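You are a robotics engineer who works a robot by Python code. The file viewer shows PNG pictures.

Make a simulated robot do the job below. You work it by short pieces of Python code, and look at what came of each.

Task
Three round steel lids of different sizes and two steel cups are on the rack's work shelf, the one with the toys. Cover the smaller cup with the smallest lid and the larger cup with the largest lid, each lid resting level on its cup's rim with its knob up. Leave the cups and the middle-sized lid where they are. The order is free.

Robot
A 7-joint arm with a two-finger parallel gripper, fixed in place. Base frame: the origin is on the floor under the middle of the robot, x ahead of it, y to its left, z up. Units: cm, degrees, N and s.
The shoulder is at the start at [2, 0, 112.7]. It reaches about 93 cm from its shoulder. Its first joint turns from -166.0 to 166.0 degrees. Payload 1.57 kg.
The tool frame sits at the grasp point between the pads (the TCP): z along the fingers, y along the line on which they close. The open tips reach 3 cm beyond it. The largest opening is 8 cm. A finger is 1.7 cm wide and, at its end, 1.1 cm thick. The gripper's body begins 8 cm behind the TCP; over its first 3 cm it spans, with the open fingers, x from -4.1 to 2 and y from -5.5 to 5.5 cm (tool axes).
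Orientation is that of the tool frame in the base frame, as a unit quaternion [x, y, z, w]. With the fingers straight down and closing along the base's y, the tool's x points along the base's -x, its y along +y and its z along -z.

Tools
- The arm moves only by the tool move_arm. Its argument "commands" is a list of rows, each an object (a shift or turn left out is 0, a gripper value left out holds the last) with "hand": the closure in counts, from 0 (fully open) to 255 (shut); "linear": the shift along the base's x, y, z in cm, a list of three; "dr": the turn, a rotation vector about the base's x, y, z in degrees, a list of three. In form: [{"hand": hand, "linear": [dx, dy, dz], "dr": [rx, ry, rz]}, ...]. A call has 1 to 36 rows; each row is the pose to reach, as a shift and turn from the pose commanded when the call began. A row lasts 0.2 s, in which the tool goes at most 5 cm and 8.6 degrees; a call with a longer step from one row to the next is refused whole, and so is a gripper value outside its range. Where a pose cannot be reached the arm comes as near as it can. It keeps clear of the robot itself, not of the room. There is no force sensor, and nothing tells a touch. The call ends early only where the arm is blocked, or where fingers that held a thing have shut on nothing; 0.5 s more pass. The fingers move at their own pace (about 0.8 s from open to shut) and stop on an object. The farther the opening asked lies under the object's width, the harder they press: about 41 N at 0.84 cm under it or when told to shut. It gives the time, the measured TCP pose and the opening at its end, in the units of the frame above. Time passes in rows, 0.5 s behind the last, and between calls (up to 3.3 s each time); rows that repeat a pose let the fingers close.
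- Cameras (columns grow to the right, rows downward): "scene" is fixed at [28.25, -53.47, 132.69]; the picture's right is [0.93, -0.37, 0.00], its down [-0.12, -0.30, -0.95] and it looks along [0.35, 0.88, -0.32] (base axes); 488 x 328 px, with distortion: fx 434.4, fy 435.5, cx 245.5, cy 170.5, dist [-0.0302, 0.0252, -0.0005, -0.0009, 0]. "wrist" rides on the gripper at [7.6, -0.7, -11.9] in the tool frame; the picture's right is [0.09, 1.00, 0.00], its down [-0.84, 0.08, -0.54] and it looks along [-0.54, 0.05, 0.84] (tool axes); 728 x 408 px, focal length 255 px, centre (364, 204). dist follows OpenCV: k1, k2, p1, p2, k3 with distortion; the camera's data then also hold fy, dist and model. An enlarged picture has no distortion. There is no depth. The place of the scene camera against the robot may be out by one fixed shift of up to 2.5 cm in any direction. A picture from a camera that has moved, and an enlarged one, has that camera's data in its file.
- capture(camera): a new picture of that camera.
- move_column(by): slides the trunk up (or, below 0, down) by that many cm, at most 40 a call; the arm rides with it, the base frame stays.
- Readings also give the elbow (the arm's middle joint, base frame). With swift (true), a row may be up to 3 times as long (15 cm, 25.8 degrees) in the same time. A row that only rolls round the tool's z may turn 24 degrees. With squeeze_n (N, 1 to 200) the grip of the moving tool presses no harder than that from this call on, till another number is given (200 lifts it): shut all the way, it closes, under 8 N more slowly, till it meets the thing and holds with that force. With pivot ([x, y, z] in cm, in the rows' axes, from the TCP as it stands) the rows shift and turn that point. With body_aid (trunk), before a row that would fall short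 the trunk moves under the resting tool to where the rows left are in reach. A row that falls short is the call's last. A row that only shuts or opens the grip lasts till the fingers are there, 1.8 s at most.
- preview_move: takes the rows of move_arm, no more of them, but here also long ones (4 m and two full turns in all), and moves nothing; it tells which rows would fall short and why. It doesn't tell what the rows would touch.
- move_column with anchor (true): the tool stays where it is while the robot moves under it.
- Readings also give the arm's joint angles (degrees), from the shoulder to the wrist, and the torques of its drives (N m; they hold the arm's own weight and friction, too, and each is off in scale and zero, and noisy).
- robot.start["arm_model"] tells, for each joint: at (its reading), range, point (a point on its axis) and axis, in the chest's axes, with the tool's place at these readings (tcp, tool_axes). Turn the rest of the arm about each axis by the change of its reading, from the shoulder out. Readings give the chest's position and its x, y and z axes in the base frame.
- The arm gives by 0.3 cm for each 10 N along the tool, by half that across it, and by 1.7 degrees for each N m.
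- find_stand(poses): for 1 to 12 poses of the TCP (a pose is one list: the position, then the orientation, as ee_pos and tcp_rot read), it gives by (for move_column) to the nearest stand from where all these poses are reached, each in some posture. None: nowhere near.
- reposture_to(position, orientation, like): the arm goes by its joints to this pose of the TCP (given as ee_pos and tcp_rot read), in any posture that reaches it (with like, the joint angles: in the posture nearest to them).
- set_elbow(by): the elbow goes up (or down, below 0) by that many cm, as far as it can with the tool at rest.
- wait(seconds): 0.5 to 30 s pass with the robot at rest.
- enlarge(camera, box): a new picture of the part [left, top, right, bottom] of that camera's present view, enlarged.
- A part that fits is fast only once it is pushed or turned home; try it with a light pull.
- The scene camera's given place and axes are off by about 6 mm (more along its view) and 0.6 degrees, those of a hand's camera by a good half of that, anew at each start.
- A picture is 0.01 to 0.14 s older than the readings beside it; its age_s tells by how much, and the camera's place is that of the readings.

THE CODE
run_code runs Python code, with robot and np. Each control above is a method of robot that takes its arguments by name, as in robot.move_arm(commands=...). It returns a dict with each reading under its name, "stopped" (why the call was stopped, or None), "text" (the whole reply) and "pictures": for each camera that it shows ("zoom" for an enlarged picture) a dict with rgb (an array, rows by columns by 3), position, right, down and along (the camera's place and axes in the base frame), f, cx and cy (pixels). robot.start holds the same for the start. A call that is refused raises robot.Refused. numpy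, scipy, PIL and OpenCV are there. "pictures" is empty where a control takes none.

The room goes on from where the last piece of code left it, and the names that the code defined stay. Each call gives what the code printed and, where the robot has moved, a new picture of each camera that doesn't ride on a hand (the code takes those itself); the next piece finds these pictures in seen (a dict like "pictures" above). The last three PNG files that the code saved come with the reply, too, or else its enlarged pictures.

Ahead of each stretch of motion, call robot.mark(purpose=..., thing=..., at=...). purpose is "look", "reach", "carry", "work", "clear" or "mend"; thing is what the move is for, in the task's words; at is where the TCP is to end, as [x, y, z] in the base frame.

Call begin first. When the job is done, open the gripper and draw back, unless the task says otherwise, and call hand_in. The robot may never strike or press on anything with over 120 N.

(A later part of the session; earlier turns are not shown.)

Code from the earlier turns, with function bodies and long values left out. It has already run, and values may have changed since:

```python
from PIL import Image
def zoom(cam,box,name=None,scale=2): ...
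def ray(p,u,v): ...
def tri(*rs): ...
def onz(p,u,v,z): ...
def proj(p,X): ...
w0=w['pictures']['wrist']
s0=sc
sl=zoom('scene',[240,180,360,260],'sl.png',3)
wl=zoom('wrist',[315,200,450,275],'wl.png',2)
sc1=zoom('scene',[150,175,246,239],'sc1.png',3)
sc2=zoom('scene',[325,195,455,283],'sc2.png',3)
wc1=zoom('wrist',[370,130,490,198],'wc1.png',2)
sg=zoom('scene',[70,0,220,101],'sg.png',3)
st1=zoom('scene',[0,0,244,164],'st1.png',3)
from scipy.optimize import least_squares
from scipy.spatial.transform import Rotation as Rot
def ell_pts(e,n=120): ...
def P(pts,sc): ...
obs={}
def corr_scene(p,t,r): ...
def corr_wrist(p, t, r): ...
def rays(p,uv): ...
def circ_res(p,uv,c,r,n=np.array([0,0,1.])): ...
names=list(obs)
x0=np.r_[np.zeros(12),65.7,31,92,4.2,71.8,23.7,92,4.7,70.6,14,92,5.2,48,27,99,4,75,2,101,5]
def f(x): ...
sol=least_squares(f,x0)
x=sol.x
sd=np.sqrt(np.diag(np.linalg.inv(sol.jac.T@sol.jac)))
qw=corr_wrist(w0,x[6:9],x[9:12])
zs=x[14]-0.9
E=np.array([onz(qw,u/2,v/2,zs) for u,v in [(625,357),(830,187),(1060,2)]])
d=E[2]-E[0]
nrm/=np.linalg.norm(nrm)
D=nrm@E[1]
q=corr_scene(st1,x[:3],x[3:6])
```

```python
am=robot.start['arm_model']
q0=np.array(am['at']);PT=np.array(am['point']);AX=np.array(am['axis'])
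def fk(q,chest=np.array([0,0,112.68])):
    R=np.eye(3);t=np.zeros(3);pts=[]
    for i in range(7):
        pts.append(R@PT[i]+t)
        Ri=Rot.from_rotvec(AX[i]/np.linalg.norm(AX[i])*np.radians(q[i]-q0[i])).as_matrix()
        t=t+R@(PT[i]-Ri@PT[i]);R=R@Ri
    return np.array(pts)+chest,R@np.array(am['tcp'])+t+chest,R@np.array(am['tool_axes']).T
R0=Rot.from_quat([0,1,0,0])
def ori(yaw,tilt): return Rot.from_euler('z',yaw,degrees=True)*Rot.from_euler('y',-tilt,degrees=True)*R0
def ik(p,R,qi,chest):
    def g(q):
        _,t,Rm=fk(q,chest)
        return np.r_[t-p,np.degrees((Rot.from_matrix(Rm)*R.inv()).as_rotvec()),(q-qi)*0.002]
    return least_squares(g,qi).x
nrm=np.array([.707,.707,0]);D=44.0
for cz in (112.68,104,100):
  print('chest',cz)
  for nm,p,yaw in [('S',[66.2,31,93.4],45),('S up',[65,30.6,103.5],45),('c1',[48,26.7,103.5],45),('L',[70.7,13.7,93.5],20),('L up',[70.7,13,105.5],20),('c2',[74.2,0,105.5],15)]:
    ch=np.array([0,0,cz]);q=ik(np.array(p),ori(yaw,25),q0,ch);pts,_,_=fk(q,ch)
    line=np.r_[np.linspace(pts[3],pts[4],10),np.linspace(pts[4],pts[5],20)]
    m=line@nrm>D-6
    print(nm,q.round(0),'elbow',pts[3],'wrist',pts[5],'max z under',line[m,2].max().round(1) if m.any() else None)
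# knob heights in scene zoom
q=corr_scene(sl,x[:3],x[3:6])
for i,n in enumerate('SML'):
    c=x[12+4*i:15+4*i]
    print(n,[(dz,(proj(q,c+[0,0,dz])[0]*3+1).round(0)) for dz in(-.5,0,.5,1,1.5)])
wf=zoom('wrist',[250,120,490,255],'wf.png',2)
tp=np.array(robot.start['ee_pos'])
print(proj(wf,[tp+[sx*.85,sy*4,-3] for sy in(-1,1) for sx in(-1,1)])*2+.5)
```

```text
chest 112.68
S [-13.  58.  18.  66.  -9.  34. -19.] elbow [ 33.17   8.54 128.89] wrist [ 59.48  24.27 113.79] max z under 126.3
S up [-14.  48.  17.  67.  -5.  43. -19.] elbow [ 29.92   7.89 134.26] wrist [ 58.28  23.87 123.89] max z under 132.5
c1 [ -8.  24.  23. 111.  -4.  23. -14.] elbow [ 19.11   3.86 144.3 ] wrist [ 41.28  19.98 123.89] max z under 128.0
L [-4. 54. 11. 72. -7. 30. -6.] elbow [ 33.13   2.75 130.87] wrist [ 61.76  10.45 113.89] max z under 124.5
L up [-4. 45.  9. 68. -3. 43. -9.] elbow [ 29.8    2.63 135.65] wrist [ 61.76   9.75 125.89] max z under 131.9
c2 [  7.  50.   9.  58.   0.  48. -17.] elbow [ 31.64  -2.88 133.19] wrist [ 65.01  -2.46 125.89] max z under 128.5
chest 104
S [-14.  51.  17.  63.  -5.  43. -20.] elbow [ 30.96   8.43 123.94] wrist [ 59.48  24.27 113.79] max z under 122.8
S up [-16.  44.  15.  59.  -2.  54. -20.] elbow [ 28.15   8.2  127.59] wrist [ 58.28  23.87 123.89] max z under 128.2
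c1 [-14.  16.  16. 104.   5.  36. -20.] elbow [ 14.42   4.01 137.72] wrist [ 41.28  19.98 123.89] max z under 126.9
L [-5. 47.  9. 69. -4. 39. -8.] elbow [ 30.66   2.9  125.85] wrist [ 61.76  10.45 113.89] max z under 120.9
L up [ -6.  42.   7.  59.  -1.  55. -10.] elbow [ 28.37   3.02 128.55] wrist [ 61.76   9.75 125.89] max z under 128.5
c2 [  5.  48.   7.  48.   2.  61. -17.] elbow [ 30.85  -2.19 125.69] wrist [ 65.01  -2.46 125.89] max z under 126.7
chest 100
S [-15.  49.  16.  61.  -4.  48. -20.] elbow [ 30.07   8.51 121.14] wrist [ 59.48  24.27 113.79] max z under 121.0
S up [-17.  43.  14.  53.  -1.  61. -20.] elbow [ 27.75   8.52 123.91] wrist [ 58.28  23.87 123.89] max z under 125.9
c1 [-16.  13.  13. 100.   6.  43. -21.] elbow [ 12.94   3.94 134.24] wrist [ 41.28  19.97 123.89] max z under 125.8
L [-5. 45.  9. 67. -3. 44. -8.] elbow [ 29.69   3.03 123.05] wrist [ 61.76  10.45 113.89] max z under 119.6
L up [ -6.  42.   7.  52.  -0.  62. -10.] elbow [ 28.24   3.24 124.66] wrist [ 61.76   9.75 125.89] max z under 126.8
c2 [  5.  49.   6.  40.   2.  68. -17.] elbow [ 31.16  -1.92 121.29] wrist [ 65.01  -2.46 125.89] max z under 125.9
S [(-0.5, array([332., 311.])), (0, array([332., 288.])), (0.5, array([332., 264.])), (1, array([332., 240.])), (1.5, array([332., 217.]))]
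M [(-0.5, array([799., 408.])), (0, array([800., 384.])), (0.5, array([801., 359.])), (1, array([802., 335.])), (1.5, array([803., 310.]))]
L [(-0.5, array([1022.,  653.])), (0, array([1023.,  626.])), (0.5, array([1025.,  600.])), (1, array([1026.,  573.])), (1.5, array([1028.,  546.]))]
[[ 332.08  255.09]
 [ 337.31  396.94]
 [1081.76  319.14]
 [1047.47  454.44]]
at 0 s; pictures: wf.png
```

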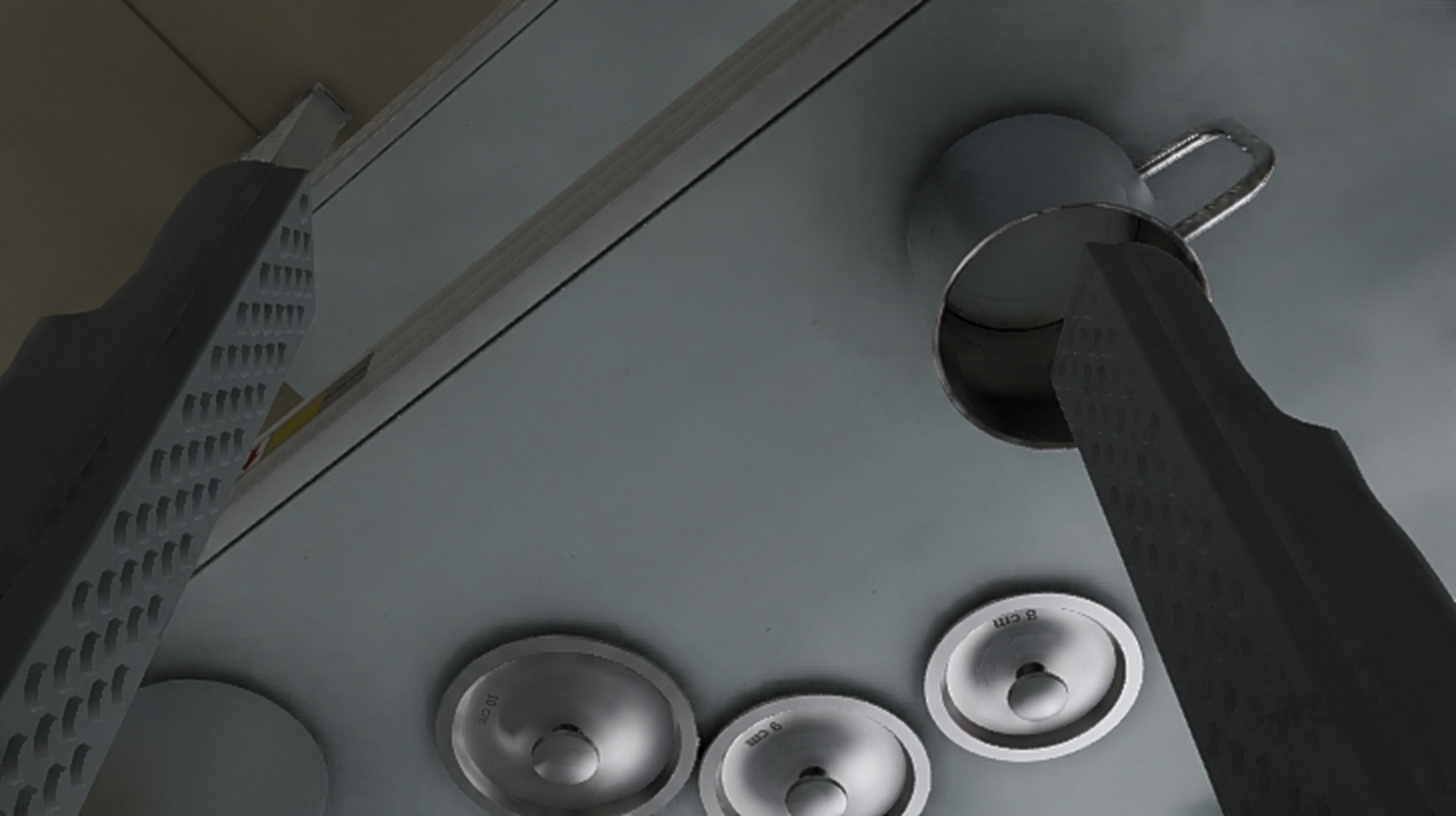

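```python
robot.mark(purpose='reach',thing='smallest lid',at=[66.2,31.0,93.4])
r=robot.move_column(by=-12);print(r['text'])
r1=r
w1=robot.capture(camera='wrist')['pictures']['wrist']
Image.fromarray(w1['rgb']).resize((1456,816),Image.LANCZOS).save('w1.png')
sg1=zoom('scene',[0,0,270,181],'sg1.png',3)
```

```text
time: 2.1
ee_pos: [37.4, 16.01, 112.18]
tcp_rot: [0.0, 1.0, 0.0, -0.001]
opening: 8.01
joint angles: [-21.7, 2.2, 2.6, 96.7, -0.1, 81.1, 24.4]
joint torques: [-0.1, -7.16, -0.02, -6.59, -0.06, -0.22, 0.07]
elbow: [6.43, 1.81, 136.86]
trunk travel left (down, up): [-18.7, 29.3]
chest position: [0.06, -0.04, 100.71]
chest axes: [[1.0, 0.0, 0.0], [0.0, 1.0, 0.0], [0.0, 0.0, 1.0]]
at 2 s; pictures: scene, w1.png, sg1.png
```

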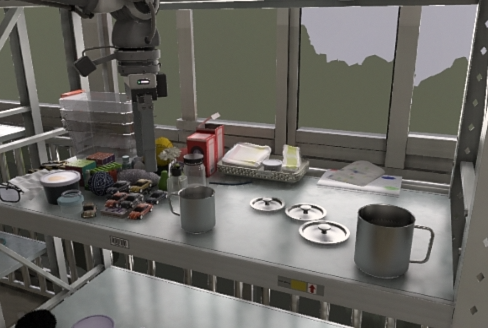

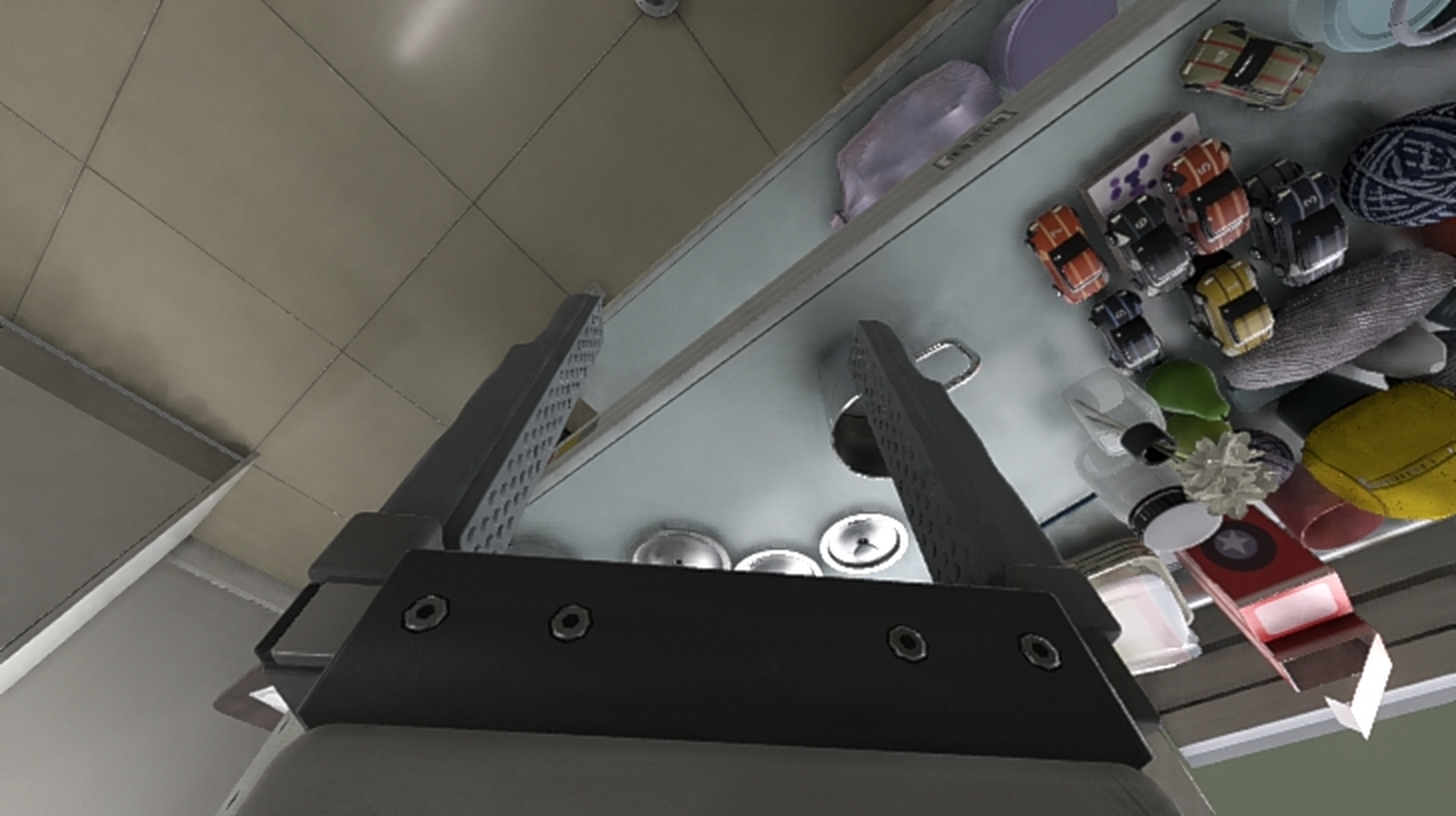

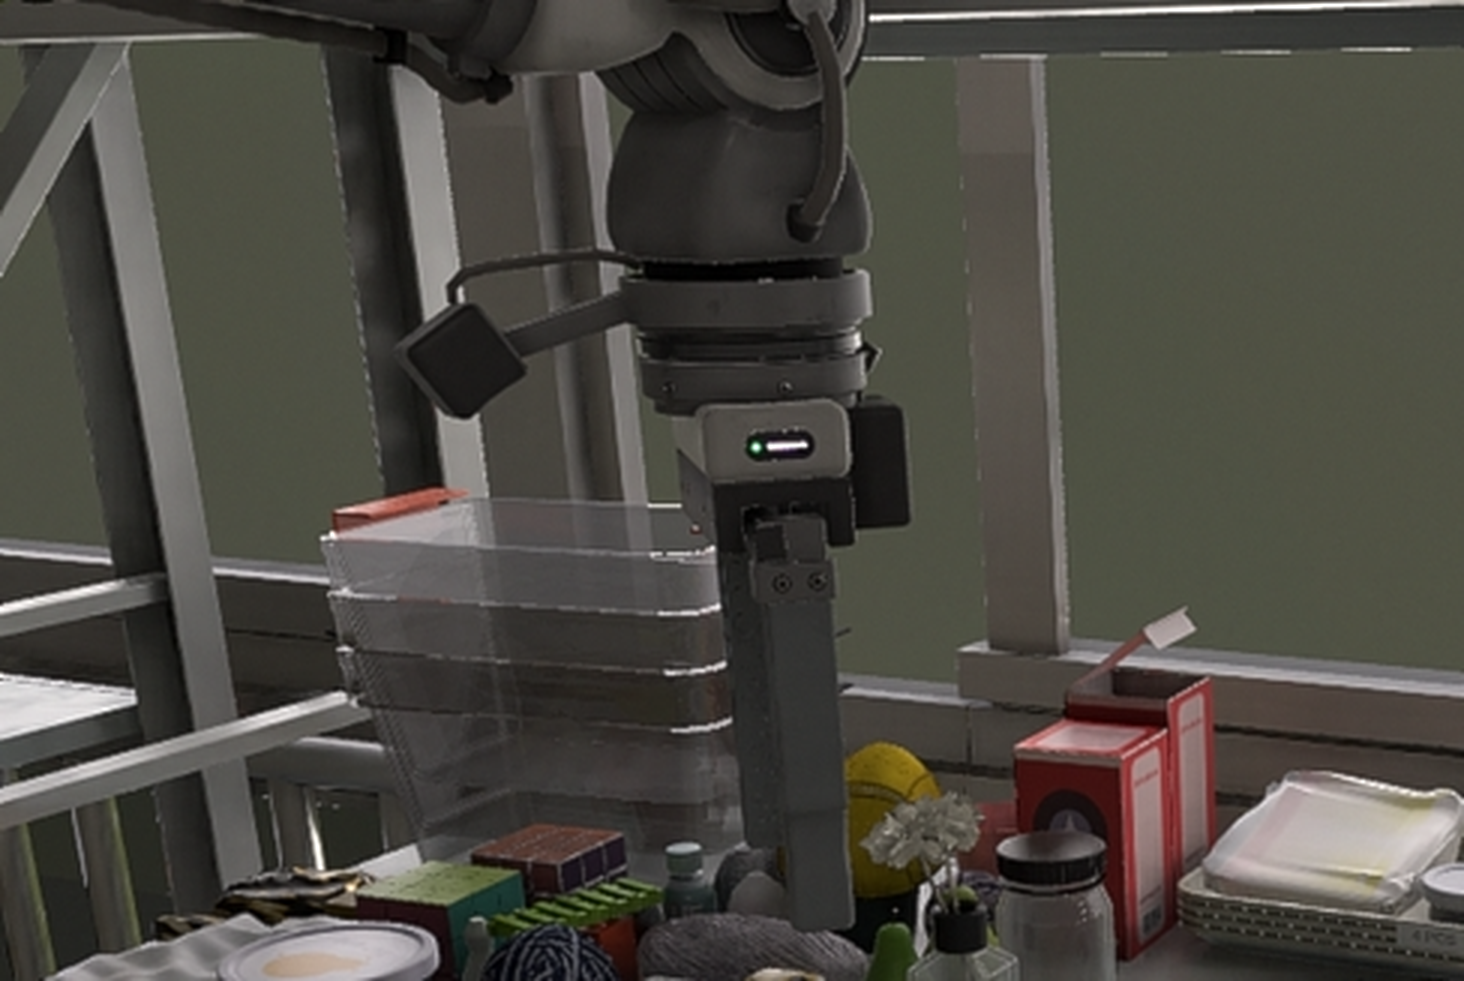

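```python
print({a:b for a,b in w1.items() if a!='rgb'})
w1S=zoom('wrist',[370,235,492,303],'w1S.png',2)
w1c=zoom('wrist',[385,178,507,246],'w1c.png',2)
sg2=zoom('scene',[100,120,190,180],'sg2.png',3)
cmd_p=np.array([37.43,16.04,112.15]);cmd_R=R0
def mkrows(poses):
    rows=[]
    for p,R,h in poses:
        row={'linear':[float(v) for v in (np.array(p)-cmd_p)],'dr':[float(v) for v in np.degrees((R*cmd_R.inv()).as_rotvec())]}
        if h is not None: row['hand']=int(round(h))
        rows.append(row)
    return rows
def go(poses,**kw):
    global cmd_p,cmd_R,last
    last=robot.move_arm(commands=mkrows(poses),**kw)
    cmd_p=np.array(poses[-1][0],float);cmd_R=poses[-1][1]
    print(last['text']);print('stopped',last['stopped'],'cmd',cmd_p,'rot err',np.degrees((Rot.from_quat(last['tcp_rot'])*cmd_R.inv()).as_rotvec()))
    return last
last=r1
def check(poses):
    q=np.array(last['joint angles']);ch=np.array(last['chest position']);pp,pR=cmd_p,cmd_R
    for p,R,h in poses:
        q=ik(np.array(p),R,q,ch);pts,_,_=fk(q,ch)
        line=np.r_[np.linspace(pts[3],pts[4],10),np.linspace(pts[4],pts[5],20)]
        dist=np.hypot(np.maximum(43.8-line@nrm,0),np.maximum(134.1-line[:,2],0)).min()
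        print(np.array(p),'step %.1f %.1f'%(np.linalg.norm(p-pp),np.degrees((R*pR.inv()).magnitude())),'tip',p+R.apply([0,0,3]),'cam',p+R.apply([8.3,-.7,-13]),'beam %.1f'%dist)
        pp,pR=np.array(p),R
def ss(t): t=np.clip(t,0,1);return t*t*(3-2*t)
def bez(Pn,t):
    Pn=[np.array(a,float) for a in Pn]
    while len(Pn)>1: Pn=[a+(b-a)*t for a,b in zip(Pn,Pn[1:])]
    return Pn[0]
preS=np.array([65.2,30.5,98.5])
N=14;poses=[]
for i in range(1,N+1):
    t=i/N;a=ss(t/0.6)
    poses.append((bez([cmd_p,[46,19,103],[58,26,103],preS],ss(t)),ori(35*a,25*a),128*ss(t/0.8)))
check(poses);print(robot.preview_move(commands=mkrows(poses))['text'])
```

```text
{'position': array([ 29.63,  15.3 , 124.01]), 'right': array([-0.09,  1.  , -0.  ]), 'down': array([0.84, 0.08, 0.54]), 'along': array([ 0.54,  0.05, -0.84]), 'f': 254.7, 'cx': 364.0, 'cy': 204.0, 'age_s': 0.018}
[ 37.81  16.17 111.76] step 0.6 1.7 tip [ 37.86  16.17 108.76] cam [ 29.31  15.27 124.61] beam 5.9
[ 38.88  16.57 110.71] step 1.6 4.5 tip [ 39.07  16.58 107.72] cam [ 29.89  15.08 123.17] beam 5.7
[ 40.6   17.25 109.27] step 2.3 6.4 tip [ 40.97  17.31 106.29] cam [ 30.99  14.81 121.11] beam 5.8
[ 42.87  18.23 107.68] step 2.9 7.4 tip [ 43.45  18.39 104.74] cam [ 32.75  14.55 118.74] beam 6.3
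[ 45.6   19.5  106.14] step 3.4 7.6 tip [ 46.36  19.81 103.26] cam [ 35.17  14.43 116.34] beam 7.2
[ 48.64  21.01 104.77] step 3.7 6.9 tip [ 49.55  21.5  101.95] cam [ 38.16  14.63 114.13] beam 8.3
[ 51.83  22.69 103.58] step 3.8 5.3 tip [ 52.82  23.32 100.82] cam [ 41.45  15.27 112.27] beam 8.9
[ 54.97  24.42 102.55] step 3.7 2.9 tip [56.   25.14 99.83] cam [ 44.7   16.44 110.87] beam 8.9
[ 57.88  26.09 101.63] step 3.5 0.3 tip [58.92 26.82 98.91] cam [ 47.62  18.05 109.9 ] beam 8.8
[ 60.42  27.58 100.75] step 3.1 0.0 tip [61.45 28.31 98.03] cam [ 50.16  19.54 109.03] beam 8.9
[62.46 28.81 99.93] step 2.5 0.0 tip [63.5  29.54 97.21] cam [ 52.2   20.77 108.2 ] beam 9.4
[63.96 29.73 99.21] step 1.9 0.0 tip [65.   30.46 96.49] cam [ 53.7   21.69 107.48] beam 9.9
[64.88 30.3  98.69] step 1.2 0.0 tip [65.92 31.03 95.98] cam [ 54.62  22.26 106.97] beam 10.4
[65.2 30.5 98.5] step 0.4 0.0 tip [66.24 31.23 95.78] cam [ 54.94  22.46 106.77] beam 10.6
every row is in reach
at 2 s; pictures: scene, w1S.png, w1c.png, sg2.png
```

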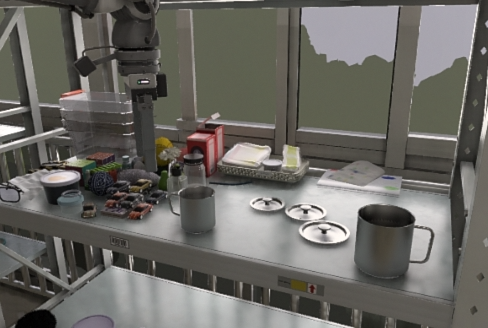

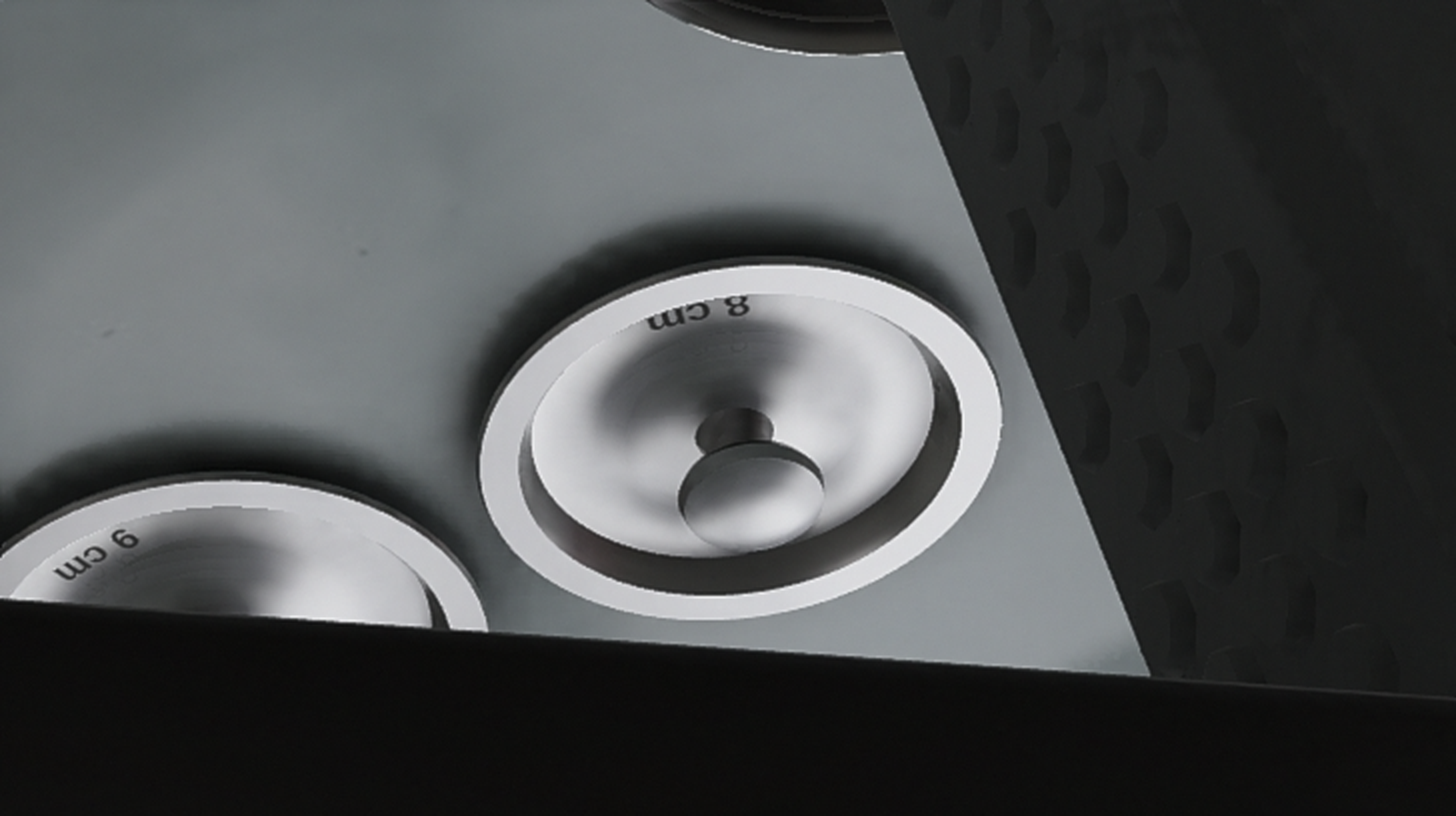

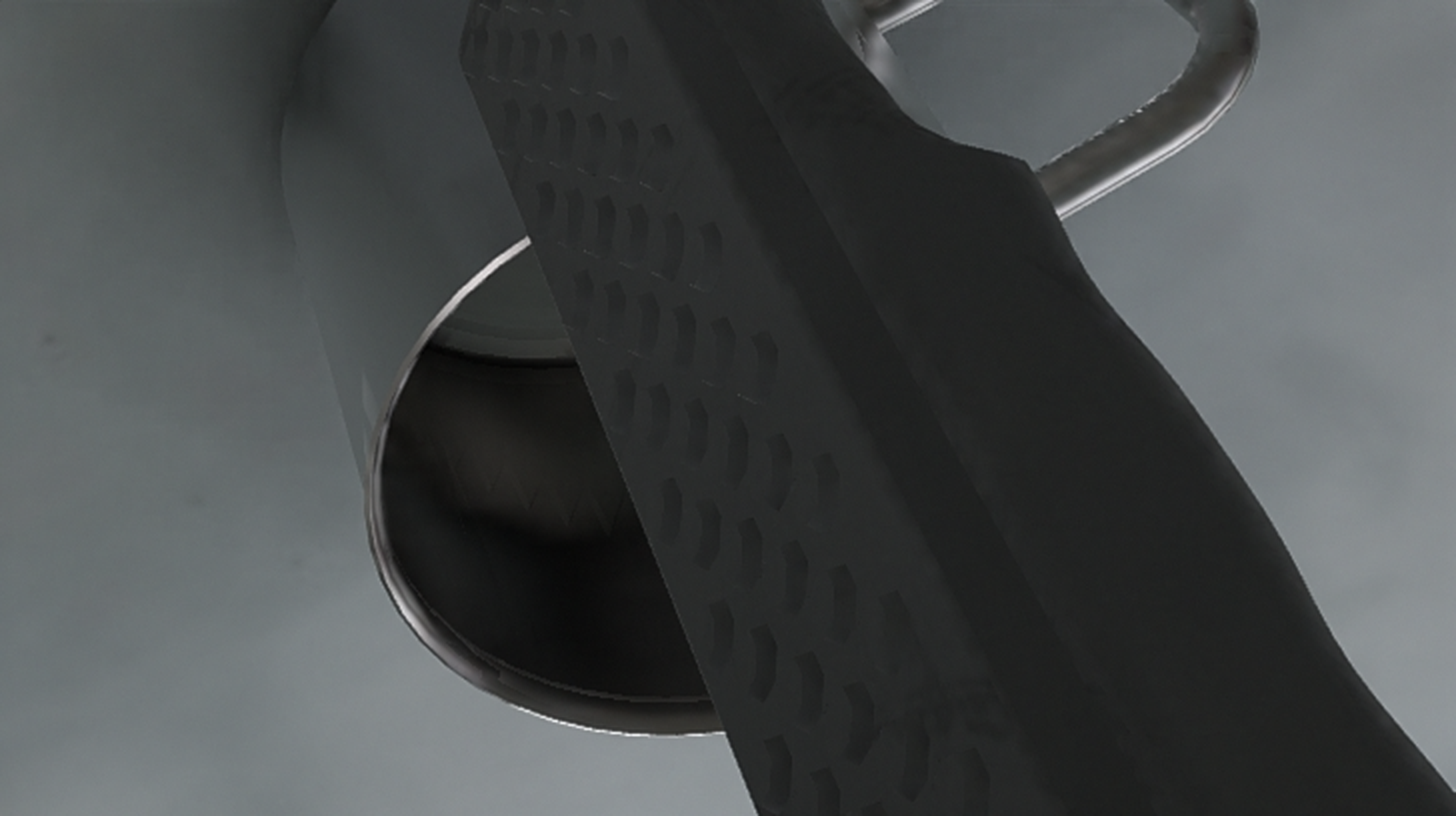

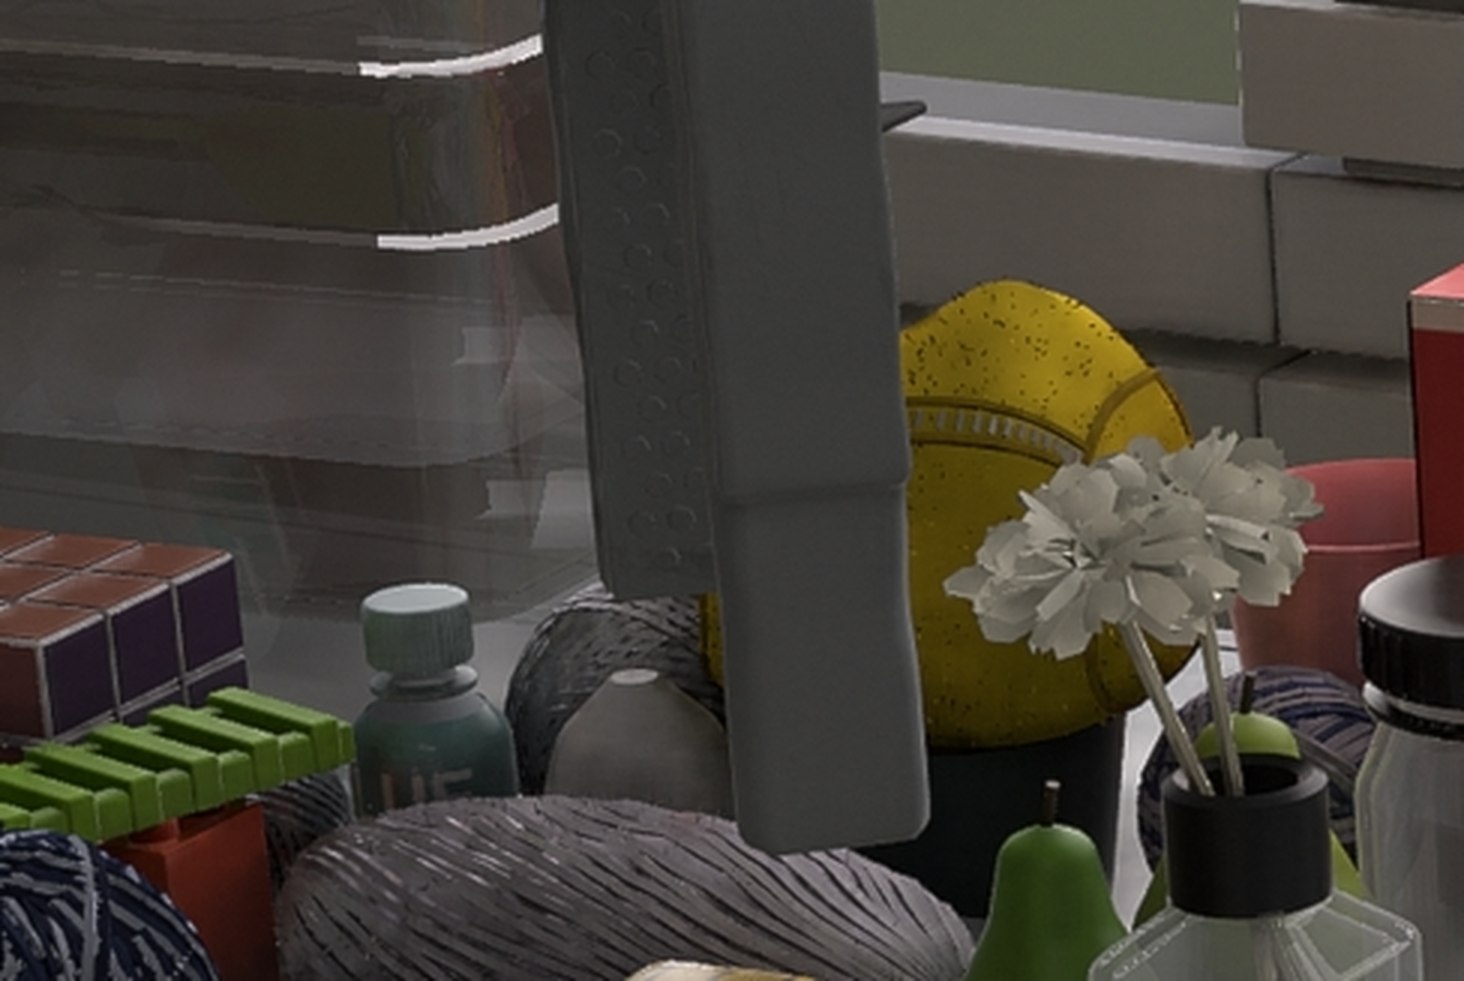

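```python
poses=[]
for i in range(1,N+1):
    t=i/N;a=ss(t/0.6)
    poses.append((bez([cmd_p,[46,18,103.5],[58,25,104],preS],ss(t)),ori(35*a,25*a),115*ss(t/0.8)))
robot.mark(purpose='reach',thing='smallest lid',at=[66.1,31.1,93.4])
r2=go(poses)
w2=robot.capture(camera='wrist')['pictures']['wrist']
print(w2['position'],cmd_p+cmd_R.apply([7.6,-.7,-11.9]))
Image.fromarray(w2['rgb']).resize((1456,816),Image.LANCZOS).save('w2.png')
s2=zoom('scene',[222,158,312,218],'s2.png',3)
s2b=zoom('scene',[60,0,400,228],'s2b.png',3)
```

```text
time: 5.3
ee_pos: [65.21, 30.34, 98.54]
tcp_rot: [-0.293, 0.931, 0.066, 0.206]
opening: 4.51
joint angles: [-21.4, 43.0, 5.1, 62.7, 1.2, 49.8, -11.0]
joint torques: [0.02, -17.54, 0.53, -6.8, -0.01, -0.65, 0.07]
elbow: [27.14, 10.28, 124.52]
joints allow a turn about the tool's z of: [210.0, -180.0]
trunk travel left (down, up): [-18.7, 29.3]
chest position: [0.07, -0.04, 100.71]
chest axes: [[1.0, 0.0, -0.0001], [0.0, 1.0, 0.0], [0.0001, 0.0, 1.0]]
stopped None cmd [65.2 30.5 98.5] rot err [ 0.1   0.08 -0.03]
[ 55.74  22.93 106.  ] [ 55.84  23.09 106.07]
at 5 s; pictures: scene, w2.png, s2.png, s2b.png
```

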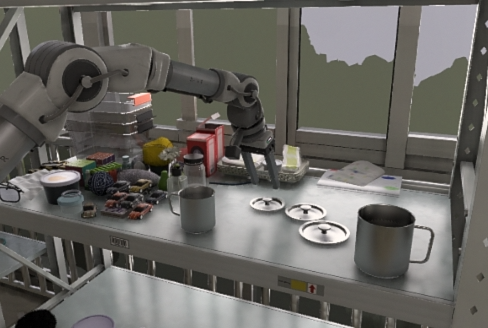

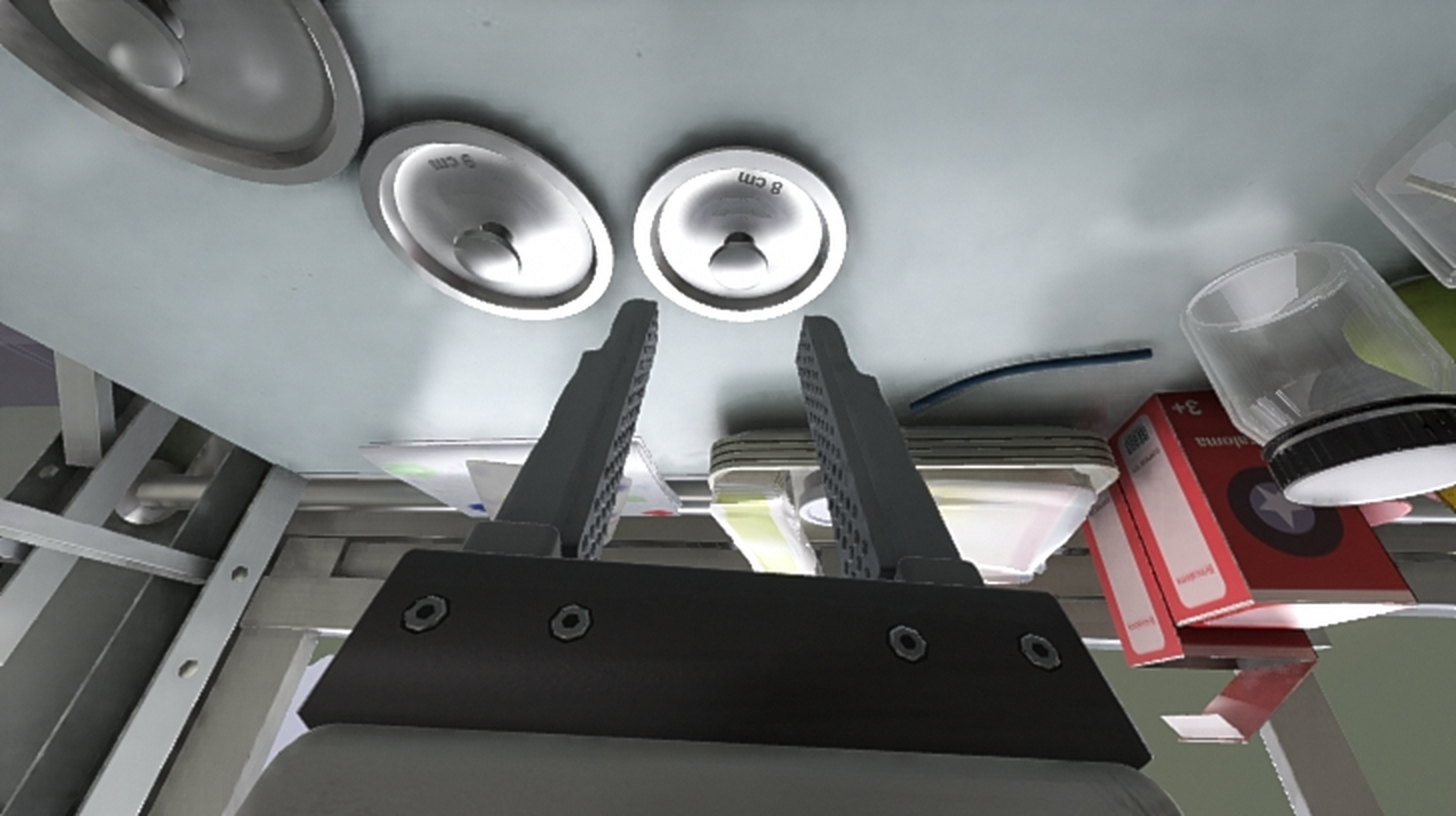

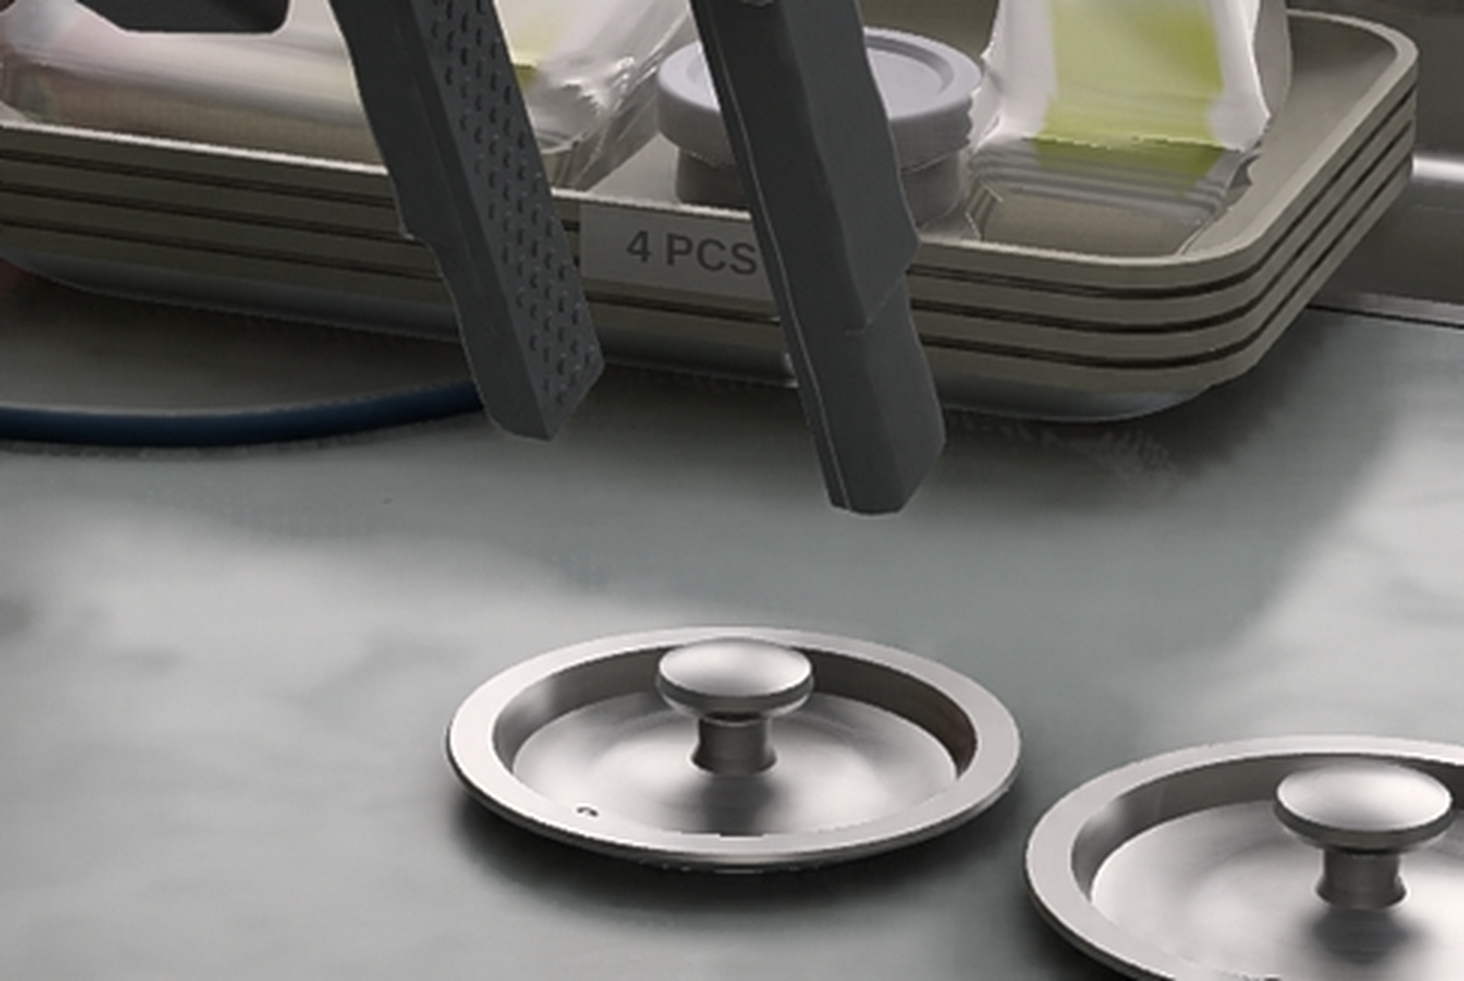

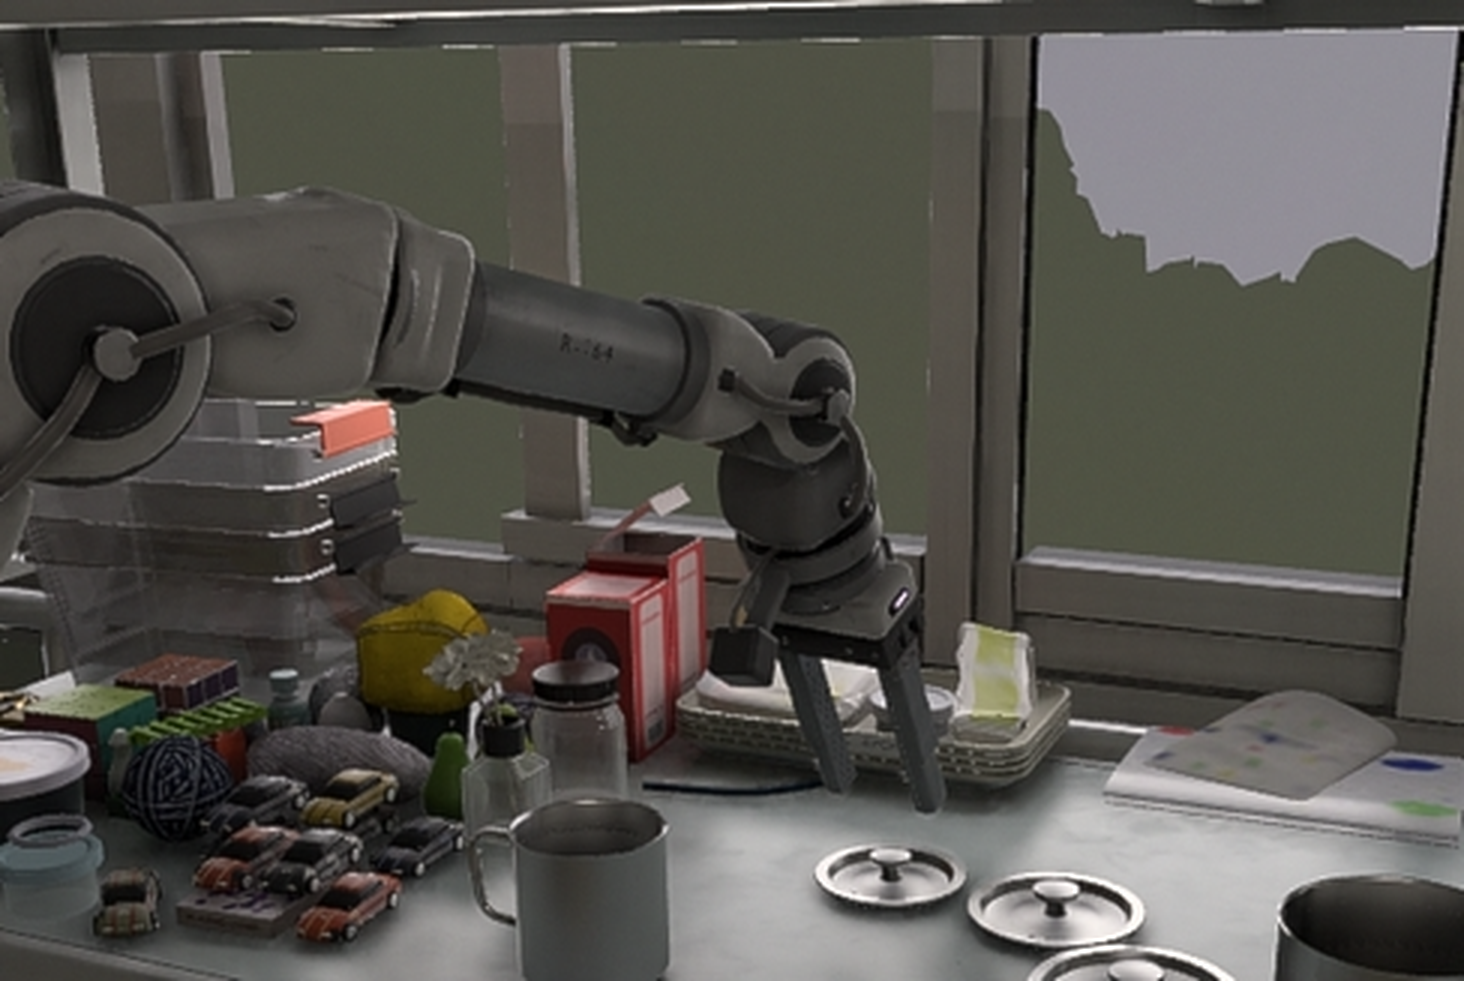

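```python
w2S=zoom('wrist',[260,65,482,189],'w2S.png',2)
w2M=zoom('wrist',[10,0,320,174],'w2M.png',2)
```

```text
at 5 s; pictures: w2S.png, w2M.png
```

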